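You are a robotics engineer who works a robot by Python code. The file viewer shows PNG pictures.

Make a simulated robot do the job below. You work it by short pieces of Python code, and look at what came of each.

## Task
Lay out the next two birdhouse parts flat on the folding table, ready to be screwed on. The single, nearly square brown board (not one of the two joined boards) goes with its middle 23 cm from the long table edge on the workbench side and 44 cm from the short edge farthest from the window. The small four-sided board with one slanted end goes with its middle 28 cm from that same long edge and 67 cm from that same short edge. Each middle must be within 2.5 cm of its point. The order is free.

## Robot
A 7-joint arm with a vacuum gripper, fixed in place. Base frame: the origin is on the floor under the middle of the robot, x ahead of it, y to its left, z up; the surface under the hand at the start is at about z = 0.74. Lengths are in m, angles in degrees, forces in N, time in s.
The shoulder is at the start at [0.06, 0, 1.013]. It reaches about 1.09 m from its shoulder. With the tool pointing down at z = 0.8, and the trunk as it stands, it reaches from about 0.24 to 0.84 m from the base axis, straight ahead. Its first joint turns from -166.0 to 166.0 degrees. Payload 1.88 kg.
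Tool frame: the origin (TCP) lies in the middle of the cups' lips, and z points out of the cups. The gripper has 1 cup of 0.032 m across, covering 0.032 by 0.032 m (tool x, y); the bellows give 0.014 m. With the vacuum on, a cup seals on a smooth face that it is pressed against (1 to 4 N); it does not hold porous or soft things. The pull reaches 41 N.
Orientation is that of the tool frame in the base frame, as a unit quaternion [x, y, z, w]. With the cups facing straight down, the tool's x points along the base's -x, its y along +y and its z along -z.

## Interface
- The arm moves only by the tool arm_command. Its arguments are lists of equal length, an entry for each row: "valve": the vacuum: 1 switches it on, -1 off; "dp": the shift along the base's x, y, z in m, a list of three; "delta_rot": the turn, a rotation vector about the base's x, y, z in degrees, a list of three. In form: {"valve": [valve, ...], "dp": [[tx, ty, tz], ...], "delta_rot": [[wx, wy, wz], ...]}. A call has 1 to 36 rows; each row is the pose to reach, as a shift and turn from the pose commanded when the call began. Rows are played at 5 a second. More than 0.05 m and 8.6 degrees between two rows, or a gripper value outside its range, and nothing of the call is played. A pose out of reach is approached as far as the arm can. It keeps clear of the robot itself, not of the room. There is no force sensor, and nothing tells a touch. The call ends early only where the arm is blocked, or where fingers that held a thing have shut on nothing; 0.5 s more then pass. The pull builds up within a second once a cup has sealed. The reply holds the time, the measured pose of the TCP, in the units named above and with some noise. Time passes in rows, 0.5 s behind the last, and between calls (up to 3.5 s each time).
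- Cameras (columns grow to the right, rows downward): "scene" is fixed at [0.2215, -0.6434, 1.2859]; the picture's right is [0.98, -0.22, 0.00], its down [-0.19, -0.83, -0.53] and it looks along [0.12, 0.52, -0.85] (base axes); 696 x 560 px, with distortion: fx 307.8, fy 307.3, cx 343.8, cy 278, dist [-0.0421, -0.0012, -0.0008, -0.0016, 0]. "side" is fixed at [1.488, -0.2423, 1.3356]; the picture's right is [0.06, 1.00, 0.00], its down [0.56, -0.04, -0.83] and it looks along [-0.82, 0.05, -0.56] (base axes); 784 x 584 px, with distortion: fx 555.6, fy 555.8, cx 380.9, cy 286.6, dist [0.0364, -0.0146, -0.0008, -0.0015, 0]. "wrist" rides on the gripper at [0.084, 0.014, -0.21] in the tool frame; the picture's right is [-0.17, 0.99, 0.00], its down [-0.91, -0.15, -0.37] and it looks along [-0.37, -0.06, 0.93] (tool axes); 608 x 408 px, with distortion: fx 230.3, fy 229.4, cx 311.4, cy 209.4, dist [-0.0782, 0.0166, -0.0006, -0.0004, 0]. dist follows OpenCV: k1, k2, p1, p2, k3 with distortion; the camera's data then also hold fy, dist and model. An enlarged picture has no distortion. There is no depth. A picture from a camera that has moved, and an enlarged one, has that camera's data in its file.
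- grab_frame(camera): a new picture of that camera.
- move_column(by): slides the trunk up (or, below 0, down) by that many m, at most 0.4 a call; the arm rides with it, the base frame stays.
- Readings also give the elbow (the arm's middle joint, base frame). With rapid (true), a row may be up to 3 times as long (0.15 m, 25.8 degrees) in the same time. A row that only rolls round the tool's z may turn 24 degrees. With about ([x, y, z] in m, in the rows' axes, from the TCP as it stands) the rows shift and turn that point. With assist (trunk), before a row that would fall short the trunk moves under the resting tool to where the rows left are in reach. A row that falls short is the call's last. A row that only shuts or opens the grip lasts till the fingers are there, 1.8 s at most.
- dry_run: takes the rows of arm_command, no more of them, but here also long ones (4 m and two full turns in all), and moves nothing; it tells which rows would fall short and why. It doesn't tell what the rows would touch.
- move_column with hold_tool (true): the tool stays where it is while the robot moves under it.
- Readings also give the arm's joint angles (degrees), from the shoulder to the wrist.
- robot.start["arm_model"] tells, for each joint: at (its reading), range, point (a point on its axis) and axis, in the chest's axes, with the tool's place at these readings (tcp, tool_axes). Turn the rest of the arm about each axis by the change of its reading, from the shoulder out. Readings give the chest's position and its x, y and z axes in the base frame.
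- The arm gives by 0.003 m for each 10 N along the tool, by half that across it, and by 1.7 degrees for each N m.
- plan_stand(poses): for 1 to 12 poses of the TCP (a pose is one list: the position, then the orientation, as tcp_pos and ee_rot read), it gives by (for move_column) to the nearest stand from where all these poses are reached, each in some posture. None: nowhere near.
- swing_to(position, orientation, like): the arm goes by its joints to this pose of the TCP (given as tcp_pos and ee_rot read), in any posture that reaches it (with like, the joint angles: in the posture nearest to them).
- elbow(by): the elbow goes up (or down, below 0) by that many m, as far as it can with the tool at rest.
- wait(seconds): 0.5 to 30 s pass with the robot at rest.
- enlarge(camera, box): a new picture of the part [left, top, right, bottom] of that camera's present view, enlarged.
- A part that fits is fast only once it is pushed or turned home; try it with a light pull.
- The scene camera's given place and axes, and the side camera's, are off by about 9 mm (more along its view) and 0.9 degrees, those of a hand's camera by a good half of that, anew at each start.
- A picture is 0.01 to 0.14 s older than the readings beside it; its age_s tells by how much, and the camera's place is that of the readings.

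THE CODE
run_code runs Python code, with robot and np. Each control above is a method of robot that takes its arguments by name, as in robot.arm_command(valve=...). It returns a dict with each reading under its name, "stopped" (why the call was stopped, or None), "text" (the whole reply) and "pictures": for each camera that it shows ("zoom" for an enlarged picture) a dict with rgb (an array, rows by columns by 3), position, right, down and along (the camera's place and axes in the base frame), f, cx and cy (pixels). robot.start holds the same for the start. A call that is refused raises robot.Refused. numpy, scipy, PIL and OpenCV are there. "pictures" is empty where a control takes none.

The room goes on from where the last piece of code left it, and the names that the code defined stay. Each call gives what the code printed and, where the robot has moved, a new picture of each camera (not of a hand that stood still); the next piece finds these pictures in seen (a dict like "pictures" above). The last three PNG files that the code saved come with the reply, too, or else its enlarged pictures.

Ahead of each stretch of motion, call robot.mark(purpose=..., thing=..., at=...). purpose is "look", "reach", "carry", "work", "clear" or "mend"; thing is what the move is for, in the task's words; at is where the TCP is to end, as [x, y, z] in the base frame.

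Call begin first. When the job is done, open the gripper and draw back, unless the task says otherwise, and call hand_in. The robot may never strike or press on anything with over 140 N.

Request:
begin()

```text
The code runs in /workdir/runs/start0.
time: 0.0
tcp_pos: [0.3722, -0.2522, 1.017]
ee_rot: [0.0, 1.0, 0.0, 0.0]
joint angles: [38.9, -15.2, 25.5, 95.8, -25.8, 87.9, -64.7]
elbow: [0.0784, -0.0164, 1.3917]
trunk travel left (down, up): [-0.456, 0.134]
chest position: [0.0009, 0.0011, 1.0129]
chest axes: [[1.0, 0.0, 0.0], [0.0, 1.0, 0.0], [0.0, 0.0, 1.0]]
at 0 s; pictures: scene, wrist, side
```

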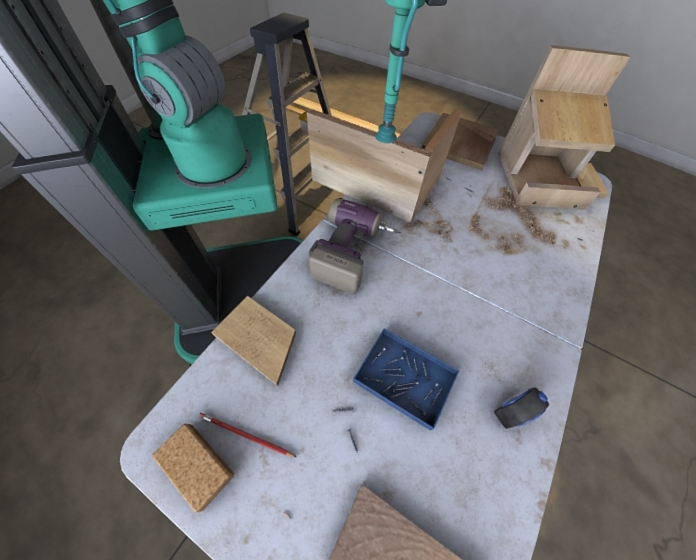

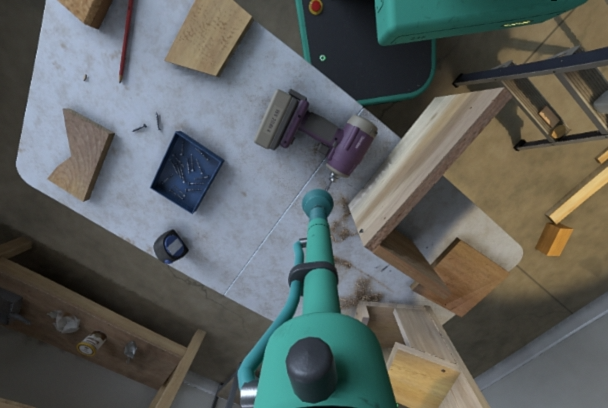

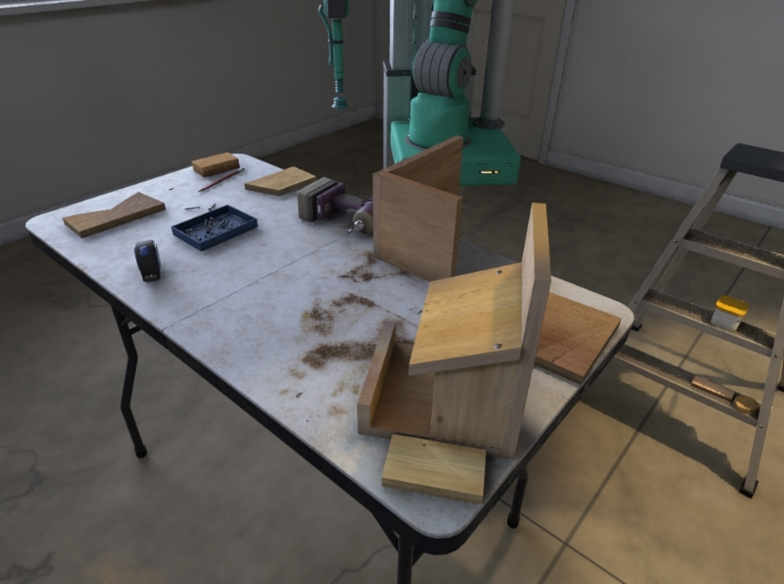

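```python
import numpy as np, cv2
from PIL import Image
print(robot.start.keys())
for k,v in robot.start['pictures'].items():
    print(k,{a:(b if a!='rgb' else b.shape) for a,b in v.items()})
print(robot.start['arm_model'])
P0=robot.start['pictures']
for k in P0:
    im=Image.fromarray(P0[k]['rgb']); im.resize((im.width*2,im.height*2),Image.LANCZOS).save(f'{k}0.png')
```

```text
dict_keys(['stopped', 'text', 'time', 'tcp_pos', 'ee_rot', 'joint angles', 'elbow', 'trunk travel left (down, up)', 'chest position', 'chest axes', 'pictures', 'arm_model'])
scene {'position': array([ 0.2215, -0.6434,  1.2859]), 'right': array([ 0.9756, -0.2194,  0.    ]), 'down': array([-0.1861, -0.8275, -0.5297]), 'along': array([ 0.1162,  0.5168, -0.8482]), 'f': 307.8, 'cx': 343.8, 'cy': 278.0, 'fy': 307.3, 'dist': array([-0.0421, -0.0012, -0.0008, -0.0016,  0.    ]), 'model': 'radial', 'age_s': 0.086, 'rgb': (560, 696, 3)}
wrist {'position': array([ 0.2874, -0.2387,  1.23  ]), 'right': array([ 1.652e-01,  9.863e-01, -4.000e-04]), 'down': array([ 0.9145, -0.1531,  0.3746]), 'along': array([ 0.3695, -0.0623, -0.9271]), 'f': 230.3, 'cx': 311.4, 'cy': 209.4, 'fy': 229.4, 'dist': array([-0.0782,  0.0166, -0.0006, -0.0004,  0.    ]), 'model': 'radial', 'age_s': 0.043, 'rgb': (408, 608, 3)}
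side {'position': array([ 1.488 , -0.2423,  1.3356]), 'right': array([0.0635, 0.998 , 0.    ]), 'down': array([ 0.5633, -0.0358, -0.8255]), 'along': array([-0.8238,  0.0524, -0.5644]), 'f': 555.6, 'cx': 380.9, 'cy': 286.6, 'fy': 555.8, 'dist': array([ 0.0364, -0.0146, -0.0008, -0.0015,  0.    ]), 'model': 'radial', 'age_s': 0.094, 'rgb': (584, 784, 3)}
{'at': [38.92, -15.18, 25.48, 95.78, -25.75, 87.95, -64.67], 'range': [[-164.0, 164.0], [-84.0, 118.0], [-26.0, 95.0], [2.0, 147.0], [-164.0, 164.0], [-164.0, 164.0], [-172.0, 172.0]], 'point': [[0.06, 0.0, -0.1724], [0.06, 0.0, 0.0006], [0.0196, 0.0326, 0.1919], [0.0774, -0.0141, 0.3799], [0.1775, -0.0949, 0.384], [0.3719, -0.2519, 0.312], [0.3719, -0.2519, 0.242]], 'axis': [[0.0, 0.0, -1.0], [0.6282, 0.778, 0.0], [0.6282, 0.778, 0.0], [0.6282, 0.778, 0.0], [0.7476, -0.6036, -0.277], [0.7828, 0.3703, -0.5], [0.0001, 0.0001, -1.0]], 'slides': [False, False, False, False, False, False, False], 'tcp': [0.3719, -0.2519, 0.006], 'tool_axes': [[-1.0, 0.0001, -0.0001], [0.0001, 1.0, 0.0001], [0.0001, 0.0001, -1.0]]}
at 0 s; pictures: scene0.png, wrist0.png, side0.png
```

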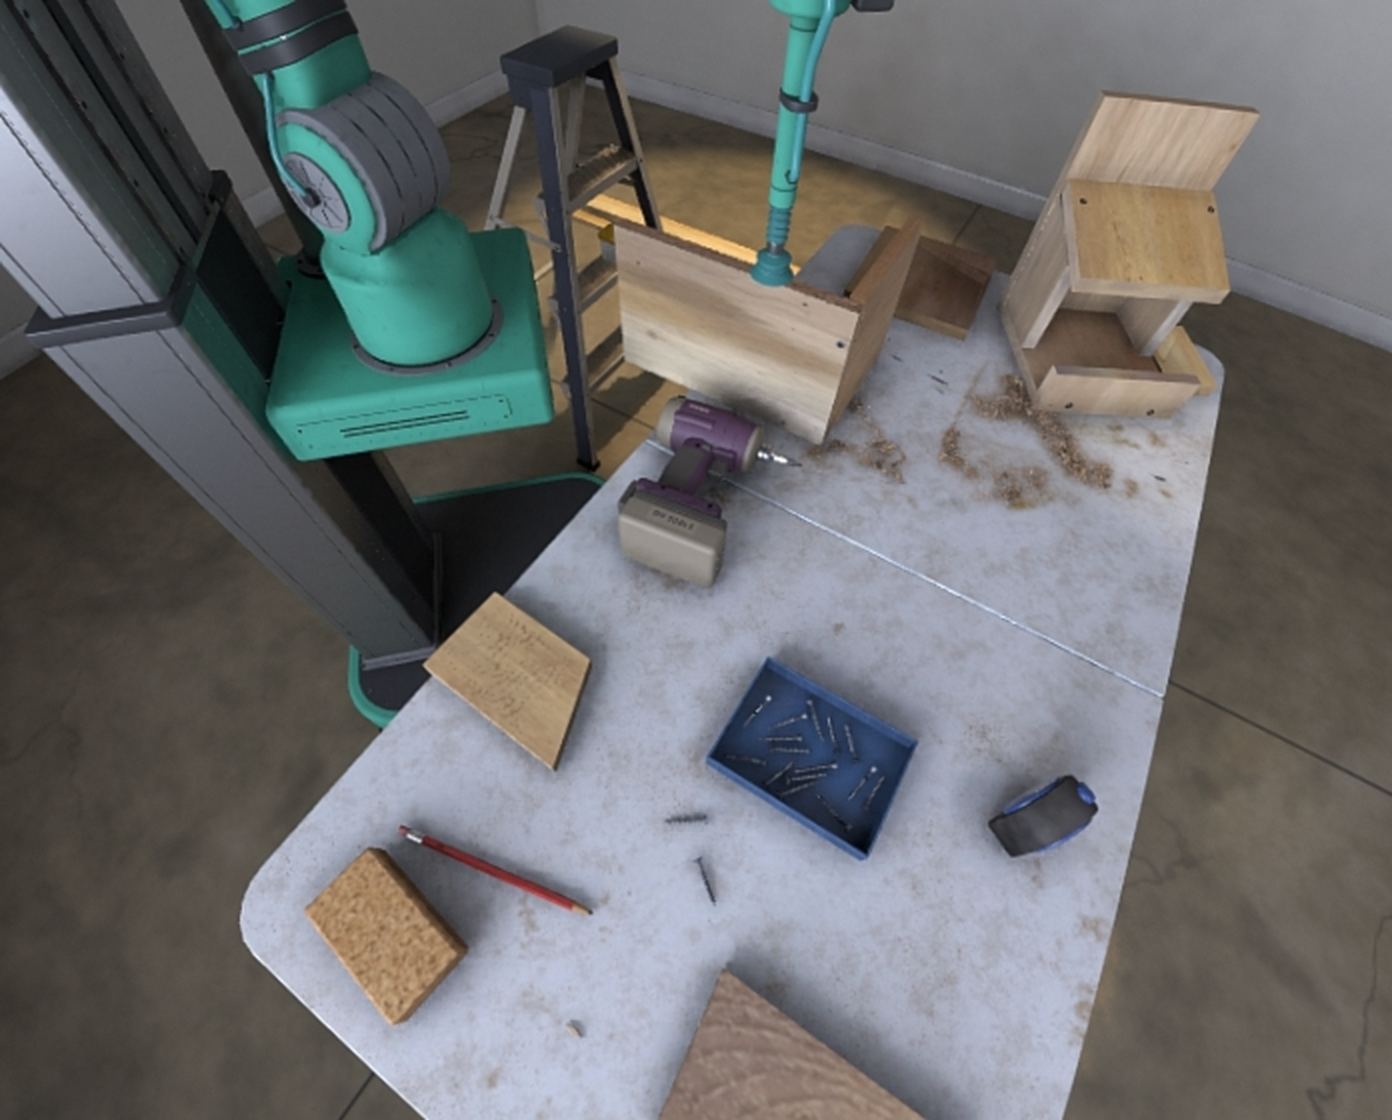

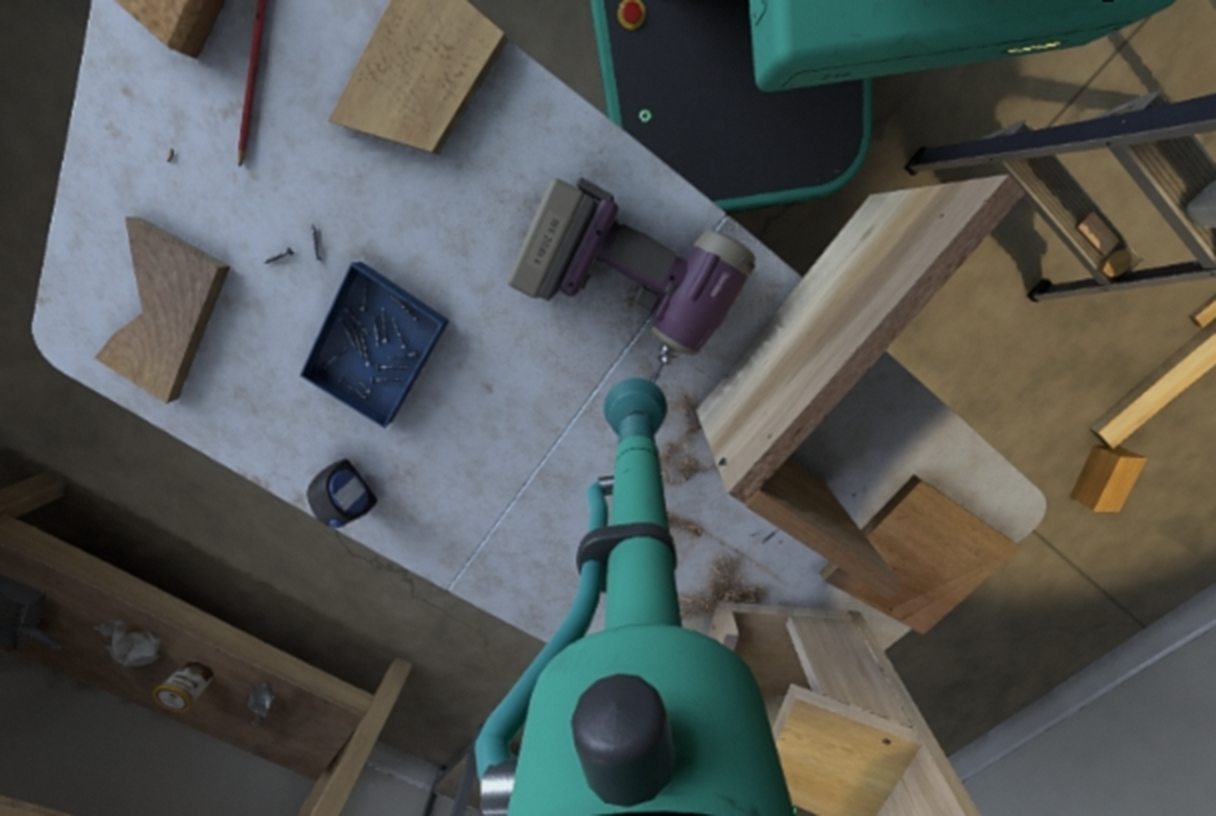

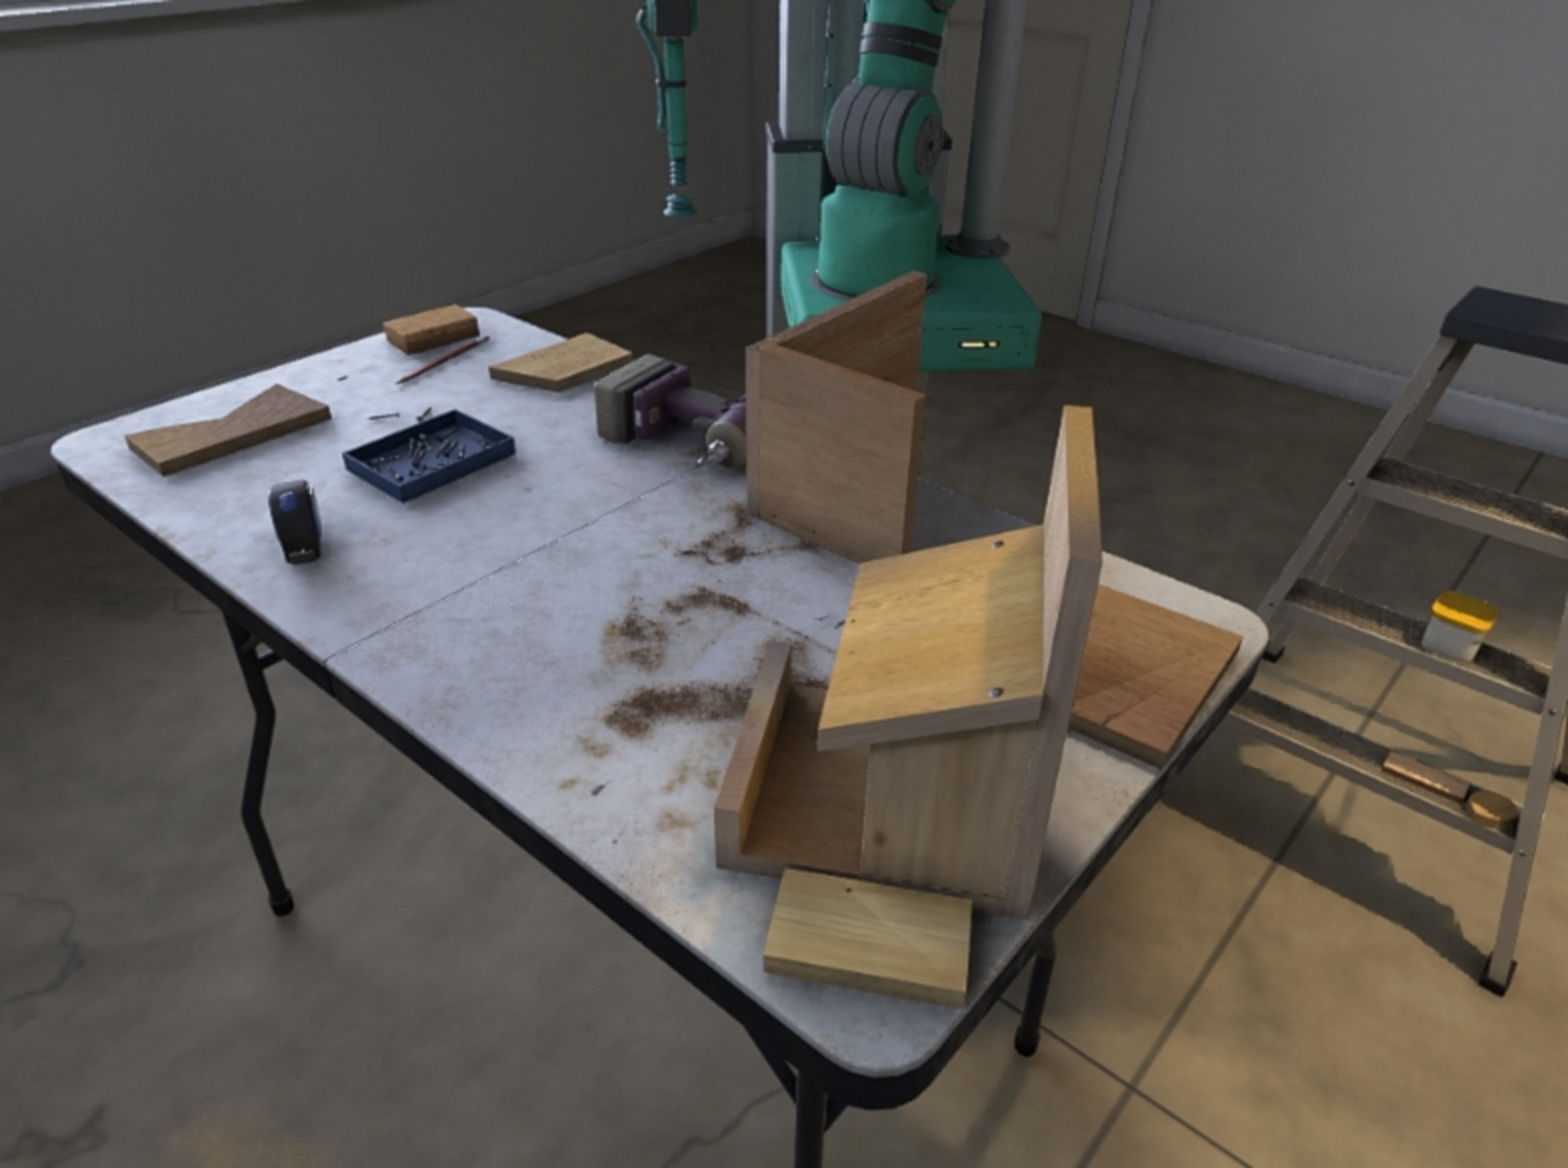

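```python
def Kof(c):
    return np.array([[c['f'],0,c['cx']],[0,c.get('fy',c['f']),c['cy']],[0,0,1.]])
def Dof(c): return np.array(c.get('dist',np.zeros(5)),float) if c.get('dist',None) is not None else np.zeros(5)
def Rof(c): return np.array([c['right'],c['down'],c['along']],float)
def ray(c,uv):
    uv=np.array(uv,float).reshape(-1,1,2)
    n=cv2.undistortPointsIter(uv,Kof(c),Dof(c),None,None,(3,100,1e-10)).reshape(-1,2)
    d=np.c_[n,np.ones(len(n))]@Rof(c)
    return d/np.linalg.norm(d,axis=1)[:,None]
def onz(c,uv,z):
    d=ray(c,uv); p=np.array(c['position'])
    return p+d*((z-p[2])/d[:,2])[:,None]
def proj(c,X):
    X=np.array(X,float).reshape(-1,3)
    Y=(X-np.array(c['position']))@Rof(c).T
    x=Y[:,0]/Y[:,2];y=Y[:,1]/Y[:,2];k1,k2,p1,p2,k3=Dof(c);r2=x*x+y*y
    g=1+k1*r2+k2*r2*r2+k3*r2**3
    xd=x*g+2*p1*x*y+p2*(r2+2*x*x); yd=y*g+p1*(r2+2*y*y)+2*p2*x*y
    K=Kof(c)
    return np.c_[K[0,0]*xd+K[0,2],K[1,1]*yd+K[1,2]]
def tri(obs):
    A=np.zeros((3,3));b=np.zeros(3)
    for c,uv in obs:
        d=ray(c,uv)[0];M=np.eye(3)-np.outer(d,d);A+=M;b+=M@np.array(c['position'])
    X=np.linalg.solve(A,b)
    return X,[np.round(proj(c,X)[0]-uv,1) for c,uv in obs]
def ortho(c,z,x0=-0.1,x1=1.2,y0=-1.0,y1=0.5,res=0.00125):
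    xs=np.arange(x0,x1,res);ys=np.arange(y1,y0,-res)
    X,Y=np.meshgrid(xs,ys)
    uv=proj(c,np.c_[X.ravel(),Y.ravel(),np.full(X.size,z)]).astype(np.float32)
    im=cv2.remap(c['rgb'],uv[:,0].reshape(X.shape),uv[:,1].reshape(X.shape),cv2.INTER_CUBIC)
    im=im.copy()
    for x in np.arange(np.ceil(x0*10)/10,x1,0.1):
        u=int((x-x0)/res);cv2.line(im,(u,0),(u,im.shape[0]),(255,255,0),1);cv2.putText(im,f'{x:.1f}',(u+2,14),0,0.5,(255,0,0),1)
    for y in np.arange(np.ceil(y0*10)/10,y1,0.1):
        v=int((y1-y)/res);cv2.line(im,(0,v),(im.shape[1],v),(255,255,0),1);cv2.putText(im,f'{y:.1f}',(2,v-2),0,0.5,(255,0,0),1)
    return im
for k in P0: Image.fromarray(ortho(P0[k],0.74)).save(f'o_{k}.png')
```

```text
at 0 s; pictures: o_scene.png, o_wrist.png, o_side.png
```

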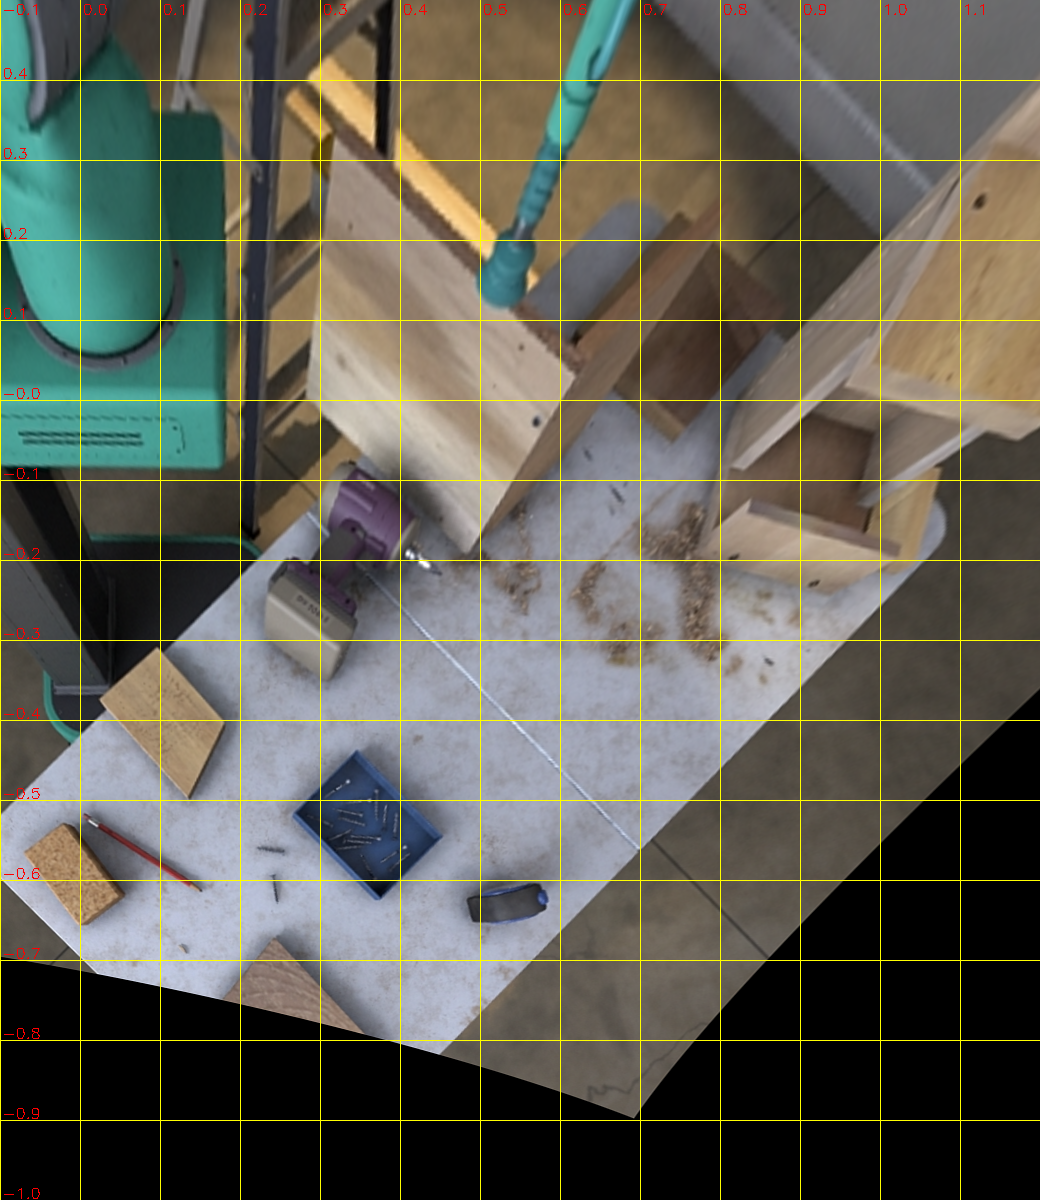

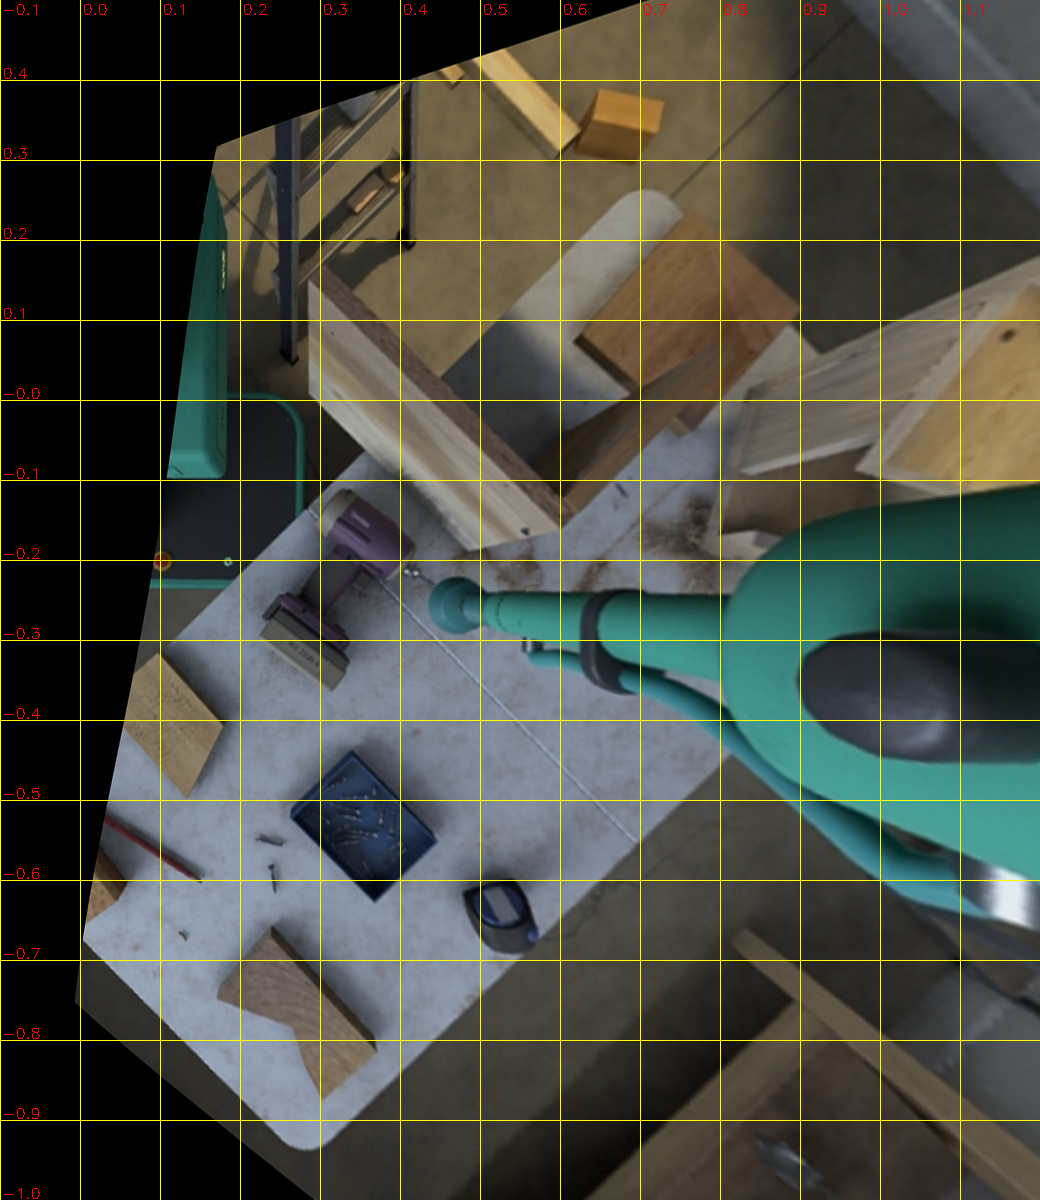

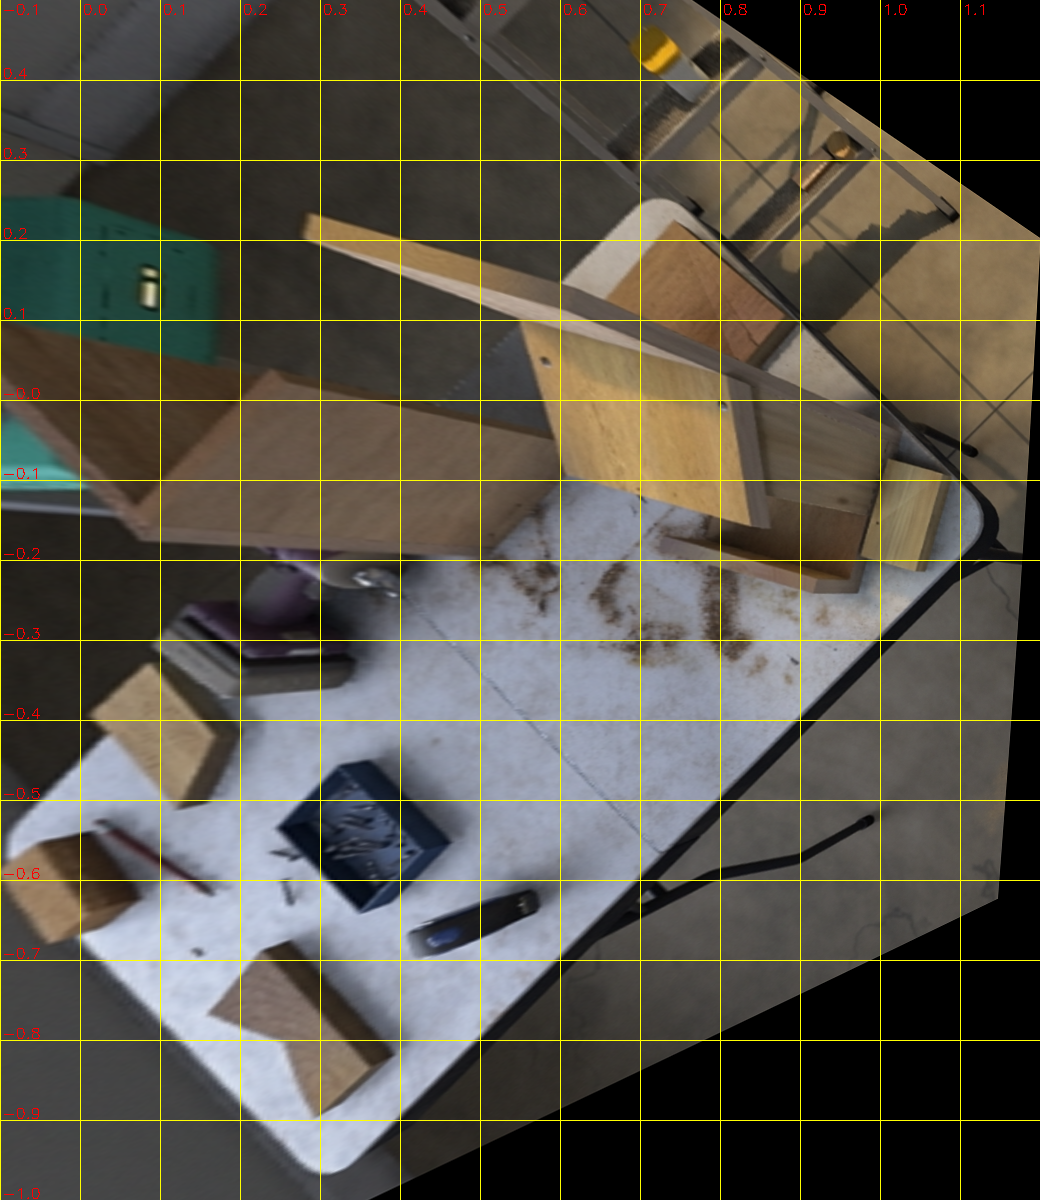

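```python
Z={}
def zoom(name,cam,box):
    r=robot.enlarge(camera=cam,box=box); c=r['pictures']['zoom']; Z[name]=c
    Image.fromarray(c['rgb']).save(name+'.png')
    print(name,{a:(b if a!='rgb' else b.shape) for a,b in c.items()})
    return c
zoom('w_sq','wrist',[370,200,540,340])
zoom('s_sq','scene',[400,90,540,210])
zoom('d_sq','side',[500,260,660,420])
```

```text
w_sq {'position': array([ 0.2874, -0.2387,  1.23  ]), 'right': array([ 1.652e-01,  9.863e-01, -4.000e-04]), 'down': array([ 0.9145, -0.1531,  0.3746]), 'along': array([ 0.3695, -0.0623, -0.9271]), 'f': 615.7, 'cx': -108.5, 'cy': 26.5, 'age_s': 0.043, 'rgb': (410, 608, 3)}
s_sq {'position': array([ 0.2215, -0.6434,  1.2859]), 'right': array([ 0.9756, -0.2194,  0.    ]), 'down': array([-0.1861, -0.8275, -0.5297]), 'along': array([ 0.1162,  0.5168, -0.8482]), 'f': 1360.8, 'cx': -228.4, 'cy': 864.2, 'age_s': 0.086, 'rgb': (562, 696, 3)}
d_sq {'position': array([ 1.488 , -0.2423,  1.3356]), 'right': array([0.0635, 0.998 , 0.    ]), 'down': array([ 0.5633, -0.0358, -0.8255]), 'along': array([-0.8238,  0.0524, -0.5644]), 'f': 2036.5, 'cx': -334.6, 'cy': 97.1, 'age_s': 0.094, 'rgb': (585, 784, 3)}
at 0 s; pictures: w_sq.png, s_sq.png, d_sq.png
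```

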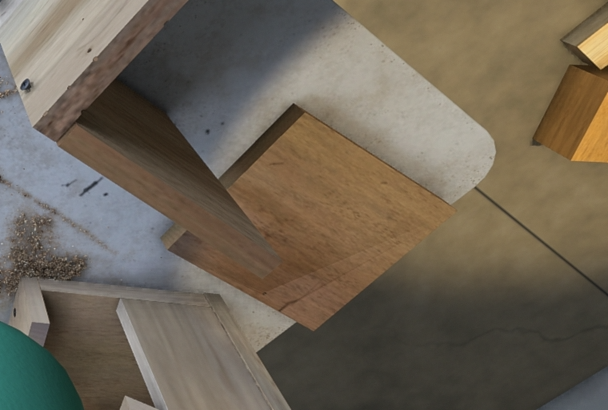

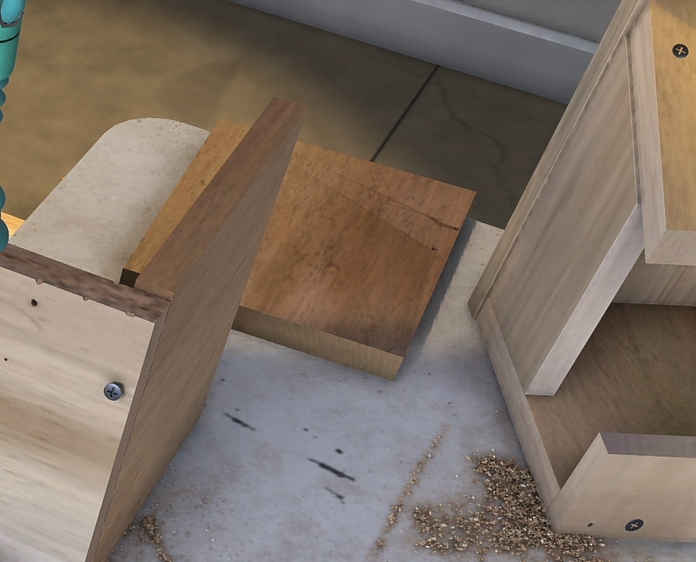

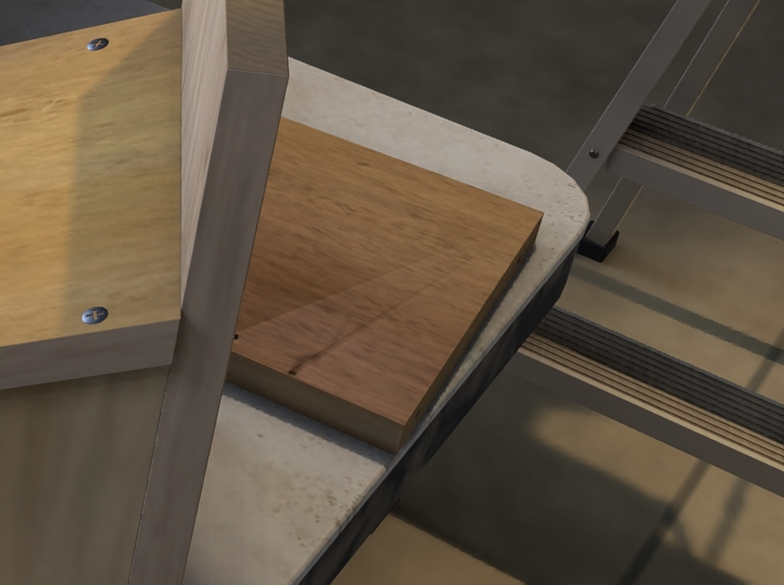

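```python
import os
def mosaic(cam,S=4,region=None,n=4):
    c0=robot.grab_frame(camera=cam)['pictures'][cam]
    H,W=c0['rgb'].shape[:2]
    f=c0['f']*S; m=40
    cx=(c0['cx']+m)*S; cy=(c0['cy']+m)*S
    out=np.zeros(((H+2*m)*S,(W+2*m)*S,3),np.uint8)
    l,t,r,b=region or (0,0,W,H)
    w=W/n;h=H/n
    nx=max(1,int(np.ceil((r-l-w)/(w*0.9)))+1); ny=max(1,int(np.ceil((b-t-h)/(h*0.9)))+1)
    for x in np.linspace(l,r-w,nx):
        for y in np.linspace(t,b-h,ny):
            c=robot.enlarge(camera=cam,box=[int(x),int(y),int(x+w),int(y+h)])['pictures']['zoom']
            s=f/c['f']
            M=np.array([[s,0,cx-s*c['cx']],[0,s,cy-s*c['cy']]])
            wi=cv2.warpAffine(c['rgb'],M,out.shape[1::-1],flags=cv2.INTER_CUBIC)
            mk=cv2.warpAffine(np.ones(c['rgb'].shape[:2],np.uint8),M,out.shape[1::-1],flags=cv2.INTER_NEAREST)
            mk=cv2.erode(mk,np.ones((5,5),np.uint8))>0
            out[mk]=wi[mk]
    return dict(rgb=out,position=c['position'],right=c['right'],down=c['down'],along=c['along'],f=f,cx=cx,cy=cy)
import time
t=time.time()
M={k:mosaic(k) for k in ['scene','wrist','side']}
print(time.time()-t)
for k in M:
    im=Image.fromarray(M[k]['rgb']); print(im.size); im.resize((im.width//2,im.height//2),Image.LANCZOS).save(f'm_{k}.png')
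```

```text
79.64952373504639
(3104, 2560)
(2752, 1952)
(3456, 2656)
at 0 s; pictures: m_scene.png, m_wrist.png, m_side.png
```

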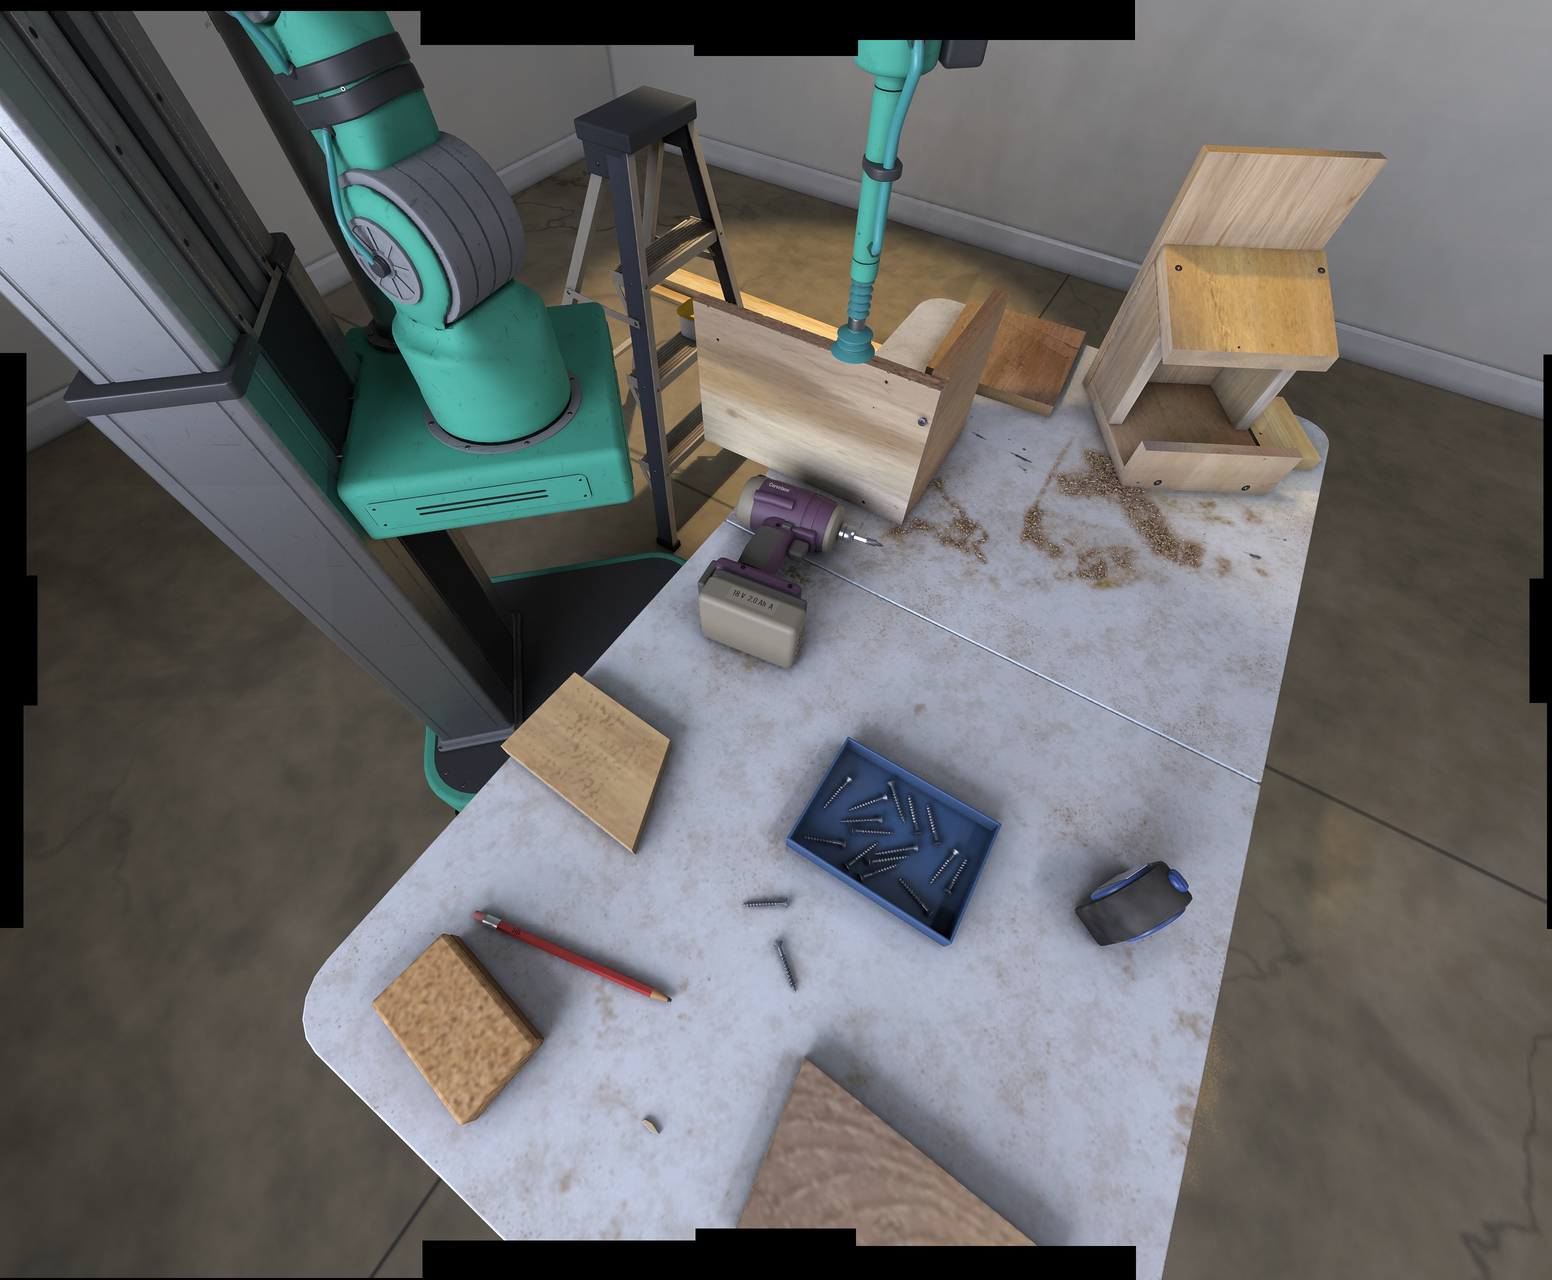

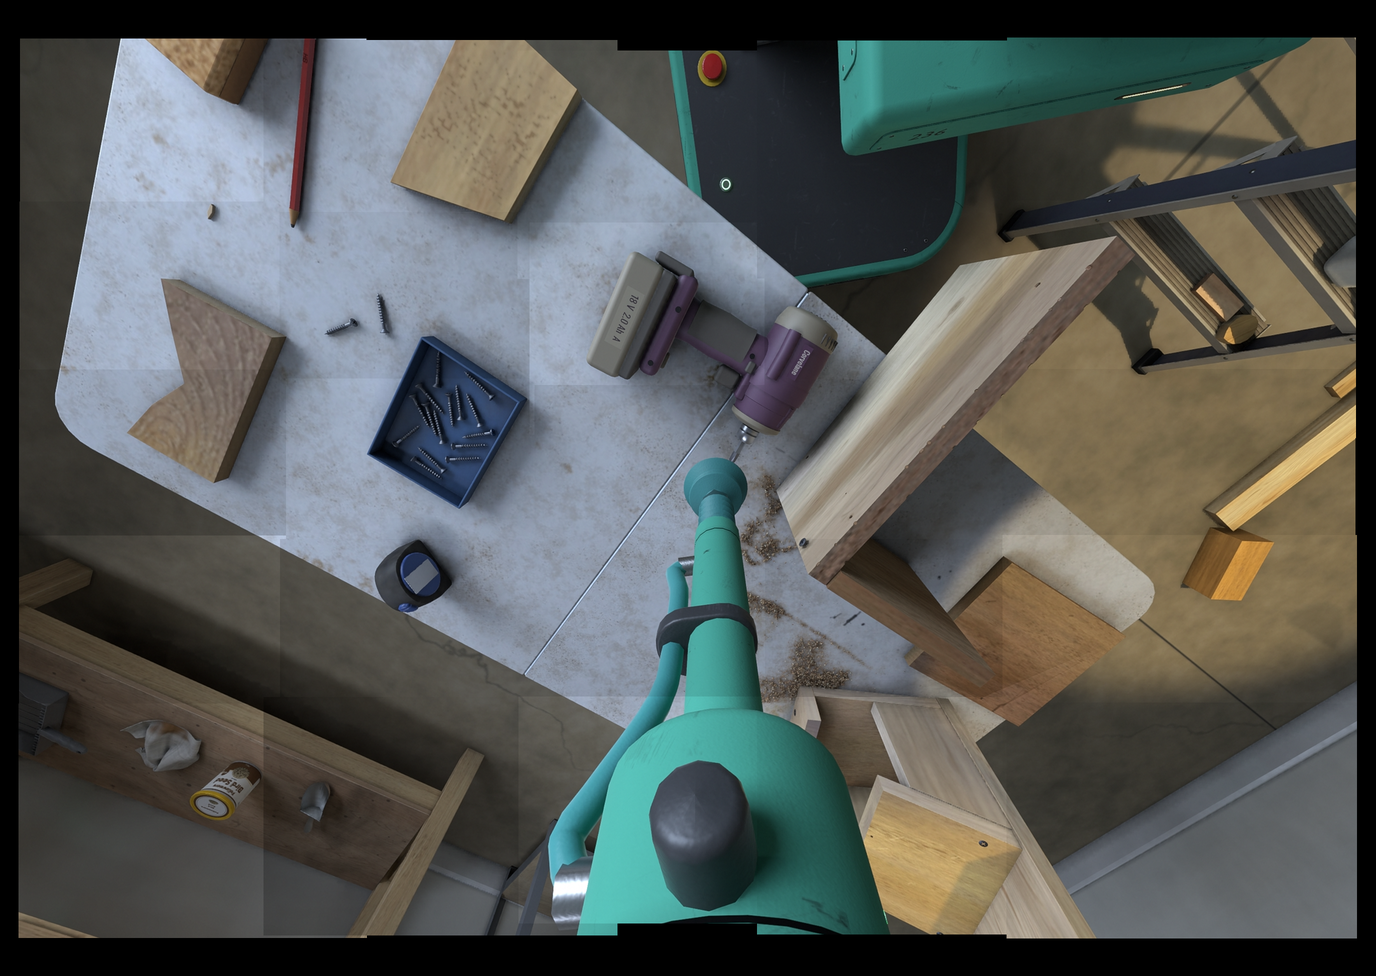

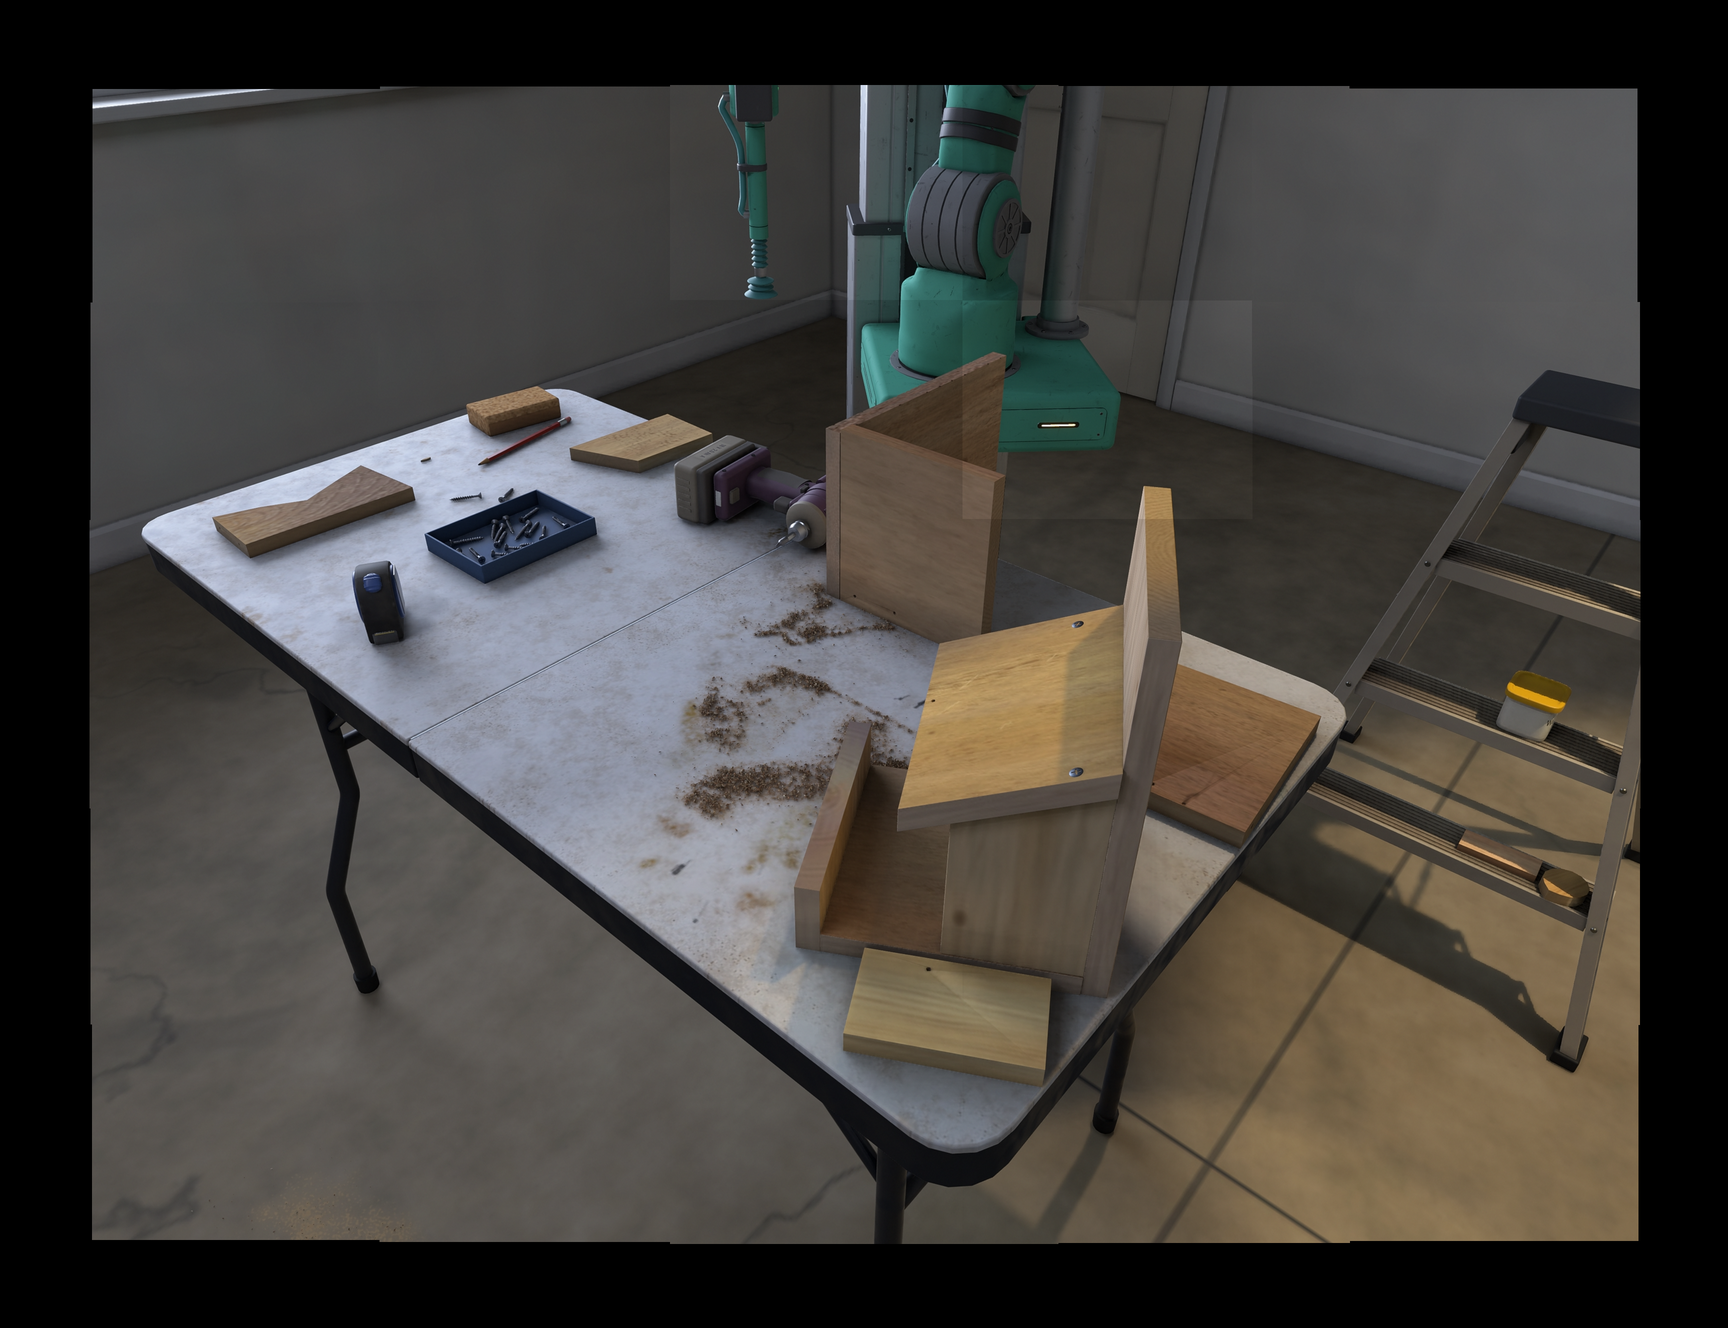

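```python
from scipy.optimize import least_squares
from scipy.spatial.transform import Rotation as Rot
obs={
'A':dict(scene=(634,851),wrist=(391,181),side=(570,449)),
'B':dict(scene=(670,740),wrist=(505,219),side=(637,461)),
'C':dict(scene=(576,673),wrist=(577,90),side=(712,433)),
'D':dict(scene=(502,746),side=(667,414)),
'T1':dict(scene=(849,738),wrist=(527,399),side=(596,516)),
'T2':dict(scene=(1001,824),wrist=(461,507),side=(484,567)),
'T3':dict(scene=(948,946),wrist=(368,453),side=(425,534)),
'T4':dict(scene=(786,842),wrist=(424,336),side=(537,490)),
'pen':dict(scene=(671,1000),wrist=(293,227),side=(479,464)),
'chip':dict(scene=(651,1124),wrist=(211,211),side=(425,459)),
'seamW':dict(scene=(1260,782),wrist=(525,675),side=(411,740)),
'seamR':dict(scene=(728,520),wrist=(807,292)),
'N1':dict(scene=(806,1059),wrist=(272,337),side=(413,487)),
'N2':dict(wrist=(216,482),side=(247,544)),
'N3':dict(wrist=(128,433),side=(214,518)),
'N4':dict(wrist=(162,279),side=(361,465)),
'Q1':dict(wrist=(1124,634),side=(1320,716),scene=(967,299)),
'Q2':dict(wrist=(1018,726),side=(1245,833),scene=(1086,331)),
'Q3':dict(wrist=(912,666),scene=(1052,405)),
'Q4':dict(wrist=(1010,562),scene=(926,366)),
'J1':dict(scene=(693,301),wrist=(1117,236),side=(993,352)),
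'J2':dict(scene=(941,391),wrist=(811,574),side=(827,428)),
'sL':dict(scene=(1178,268),wrist=(983,844),side=(1077,624)),
'sR':dict(scene=(1321,270),wrist=(939,935),side=(1076,772)),
'tcp':dict(scene=(853,350),wrist=(716,487),side=(761,294)),
}
def sheet(cam,names,fn,r=20,s=5):
    tiles=[]
    for n in names:
        if cam not in obs[n]: continue
        u,v=np.array(obs[n][cam])*2+0.5
        Mx=np.array([[s,0,r*s-s*u],[0,s,r*s-s*v]])
        t=cv2.warpAffine(M[cam]['rgb'],Mx,(2*r*s,2*r*s),flags=cv2.INTER_CUBIC)
        t=(255*(t/255.)**0.75).astype(np.uint8)
        cv2.drawMarker(t,(r*s,r*s),(255,0,0),cv2.MARKER_CROSS,10,1);cv2.putText(t,n,(2,14),0,0.5,(255,255,0),1)
        tiles.append(t)
    while len(tiles)%6: tiles.append(np.zeros_like(tiles[0]))
    Image.fromarray(np.vstack([np.hstack(tiles[i:i+6]) for i in range(0,len(tiles),6)])).save(fn)
for k in M: sheet(k,list(obs),f'sh_{k}.png')
for k in M: print(k,M[k]['position'],M[k]['along'],(proj(M[k],robot.start['tcp_pos'])-0.5)/2)
```

```text
scene [ 0.2215 -0.6434  1.2859] [ 0.1162  0.5168 -0.8482] [[851.48084661 347.9610618 ]]
wrist [ 0.2874 -0.2387  1.23  ] [ 0.3695 -0.0623 -0.9271] [[704.11265113 498.20231408]]
side [ 1.488  -0.2423  1.3356] [-0.8238  0.0524 -0.5644] [[759.88275946 283.55511192]]
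at 0 s; pictures: sh_scene.png, sh_wrist.png, sh_side.png
```

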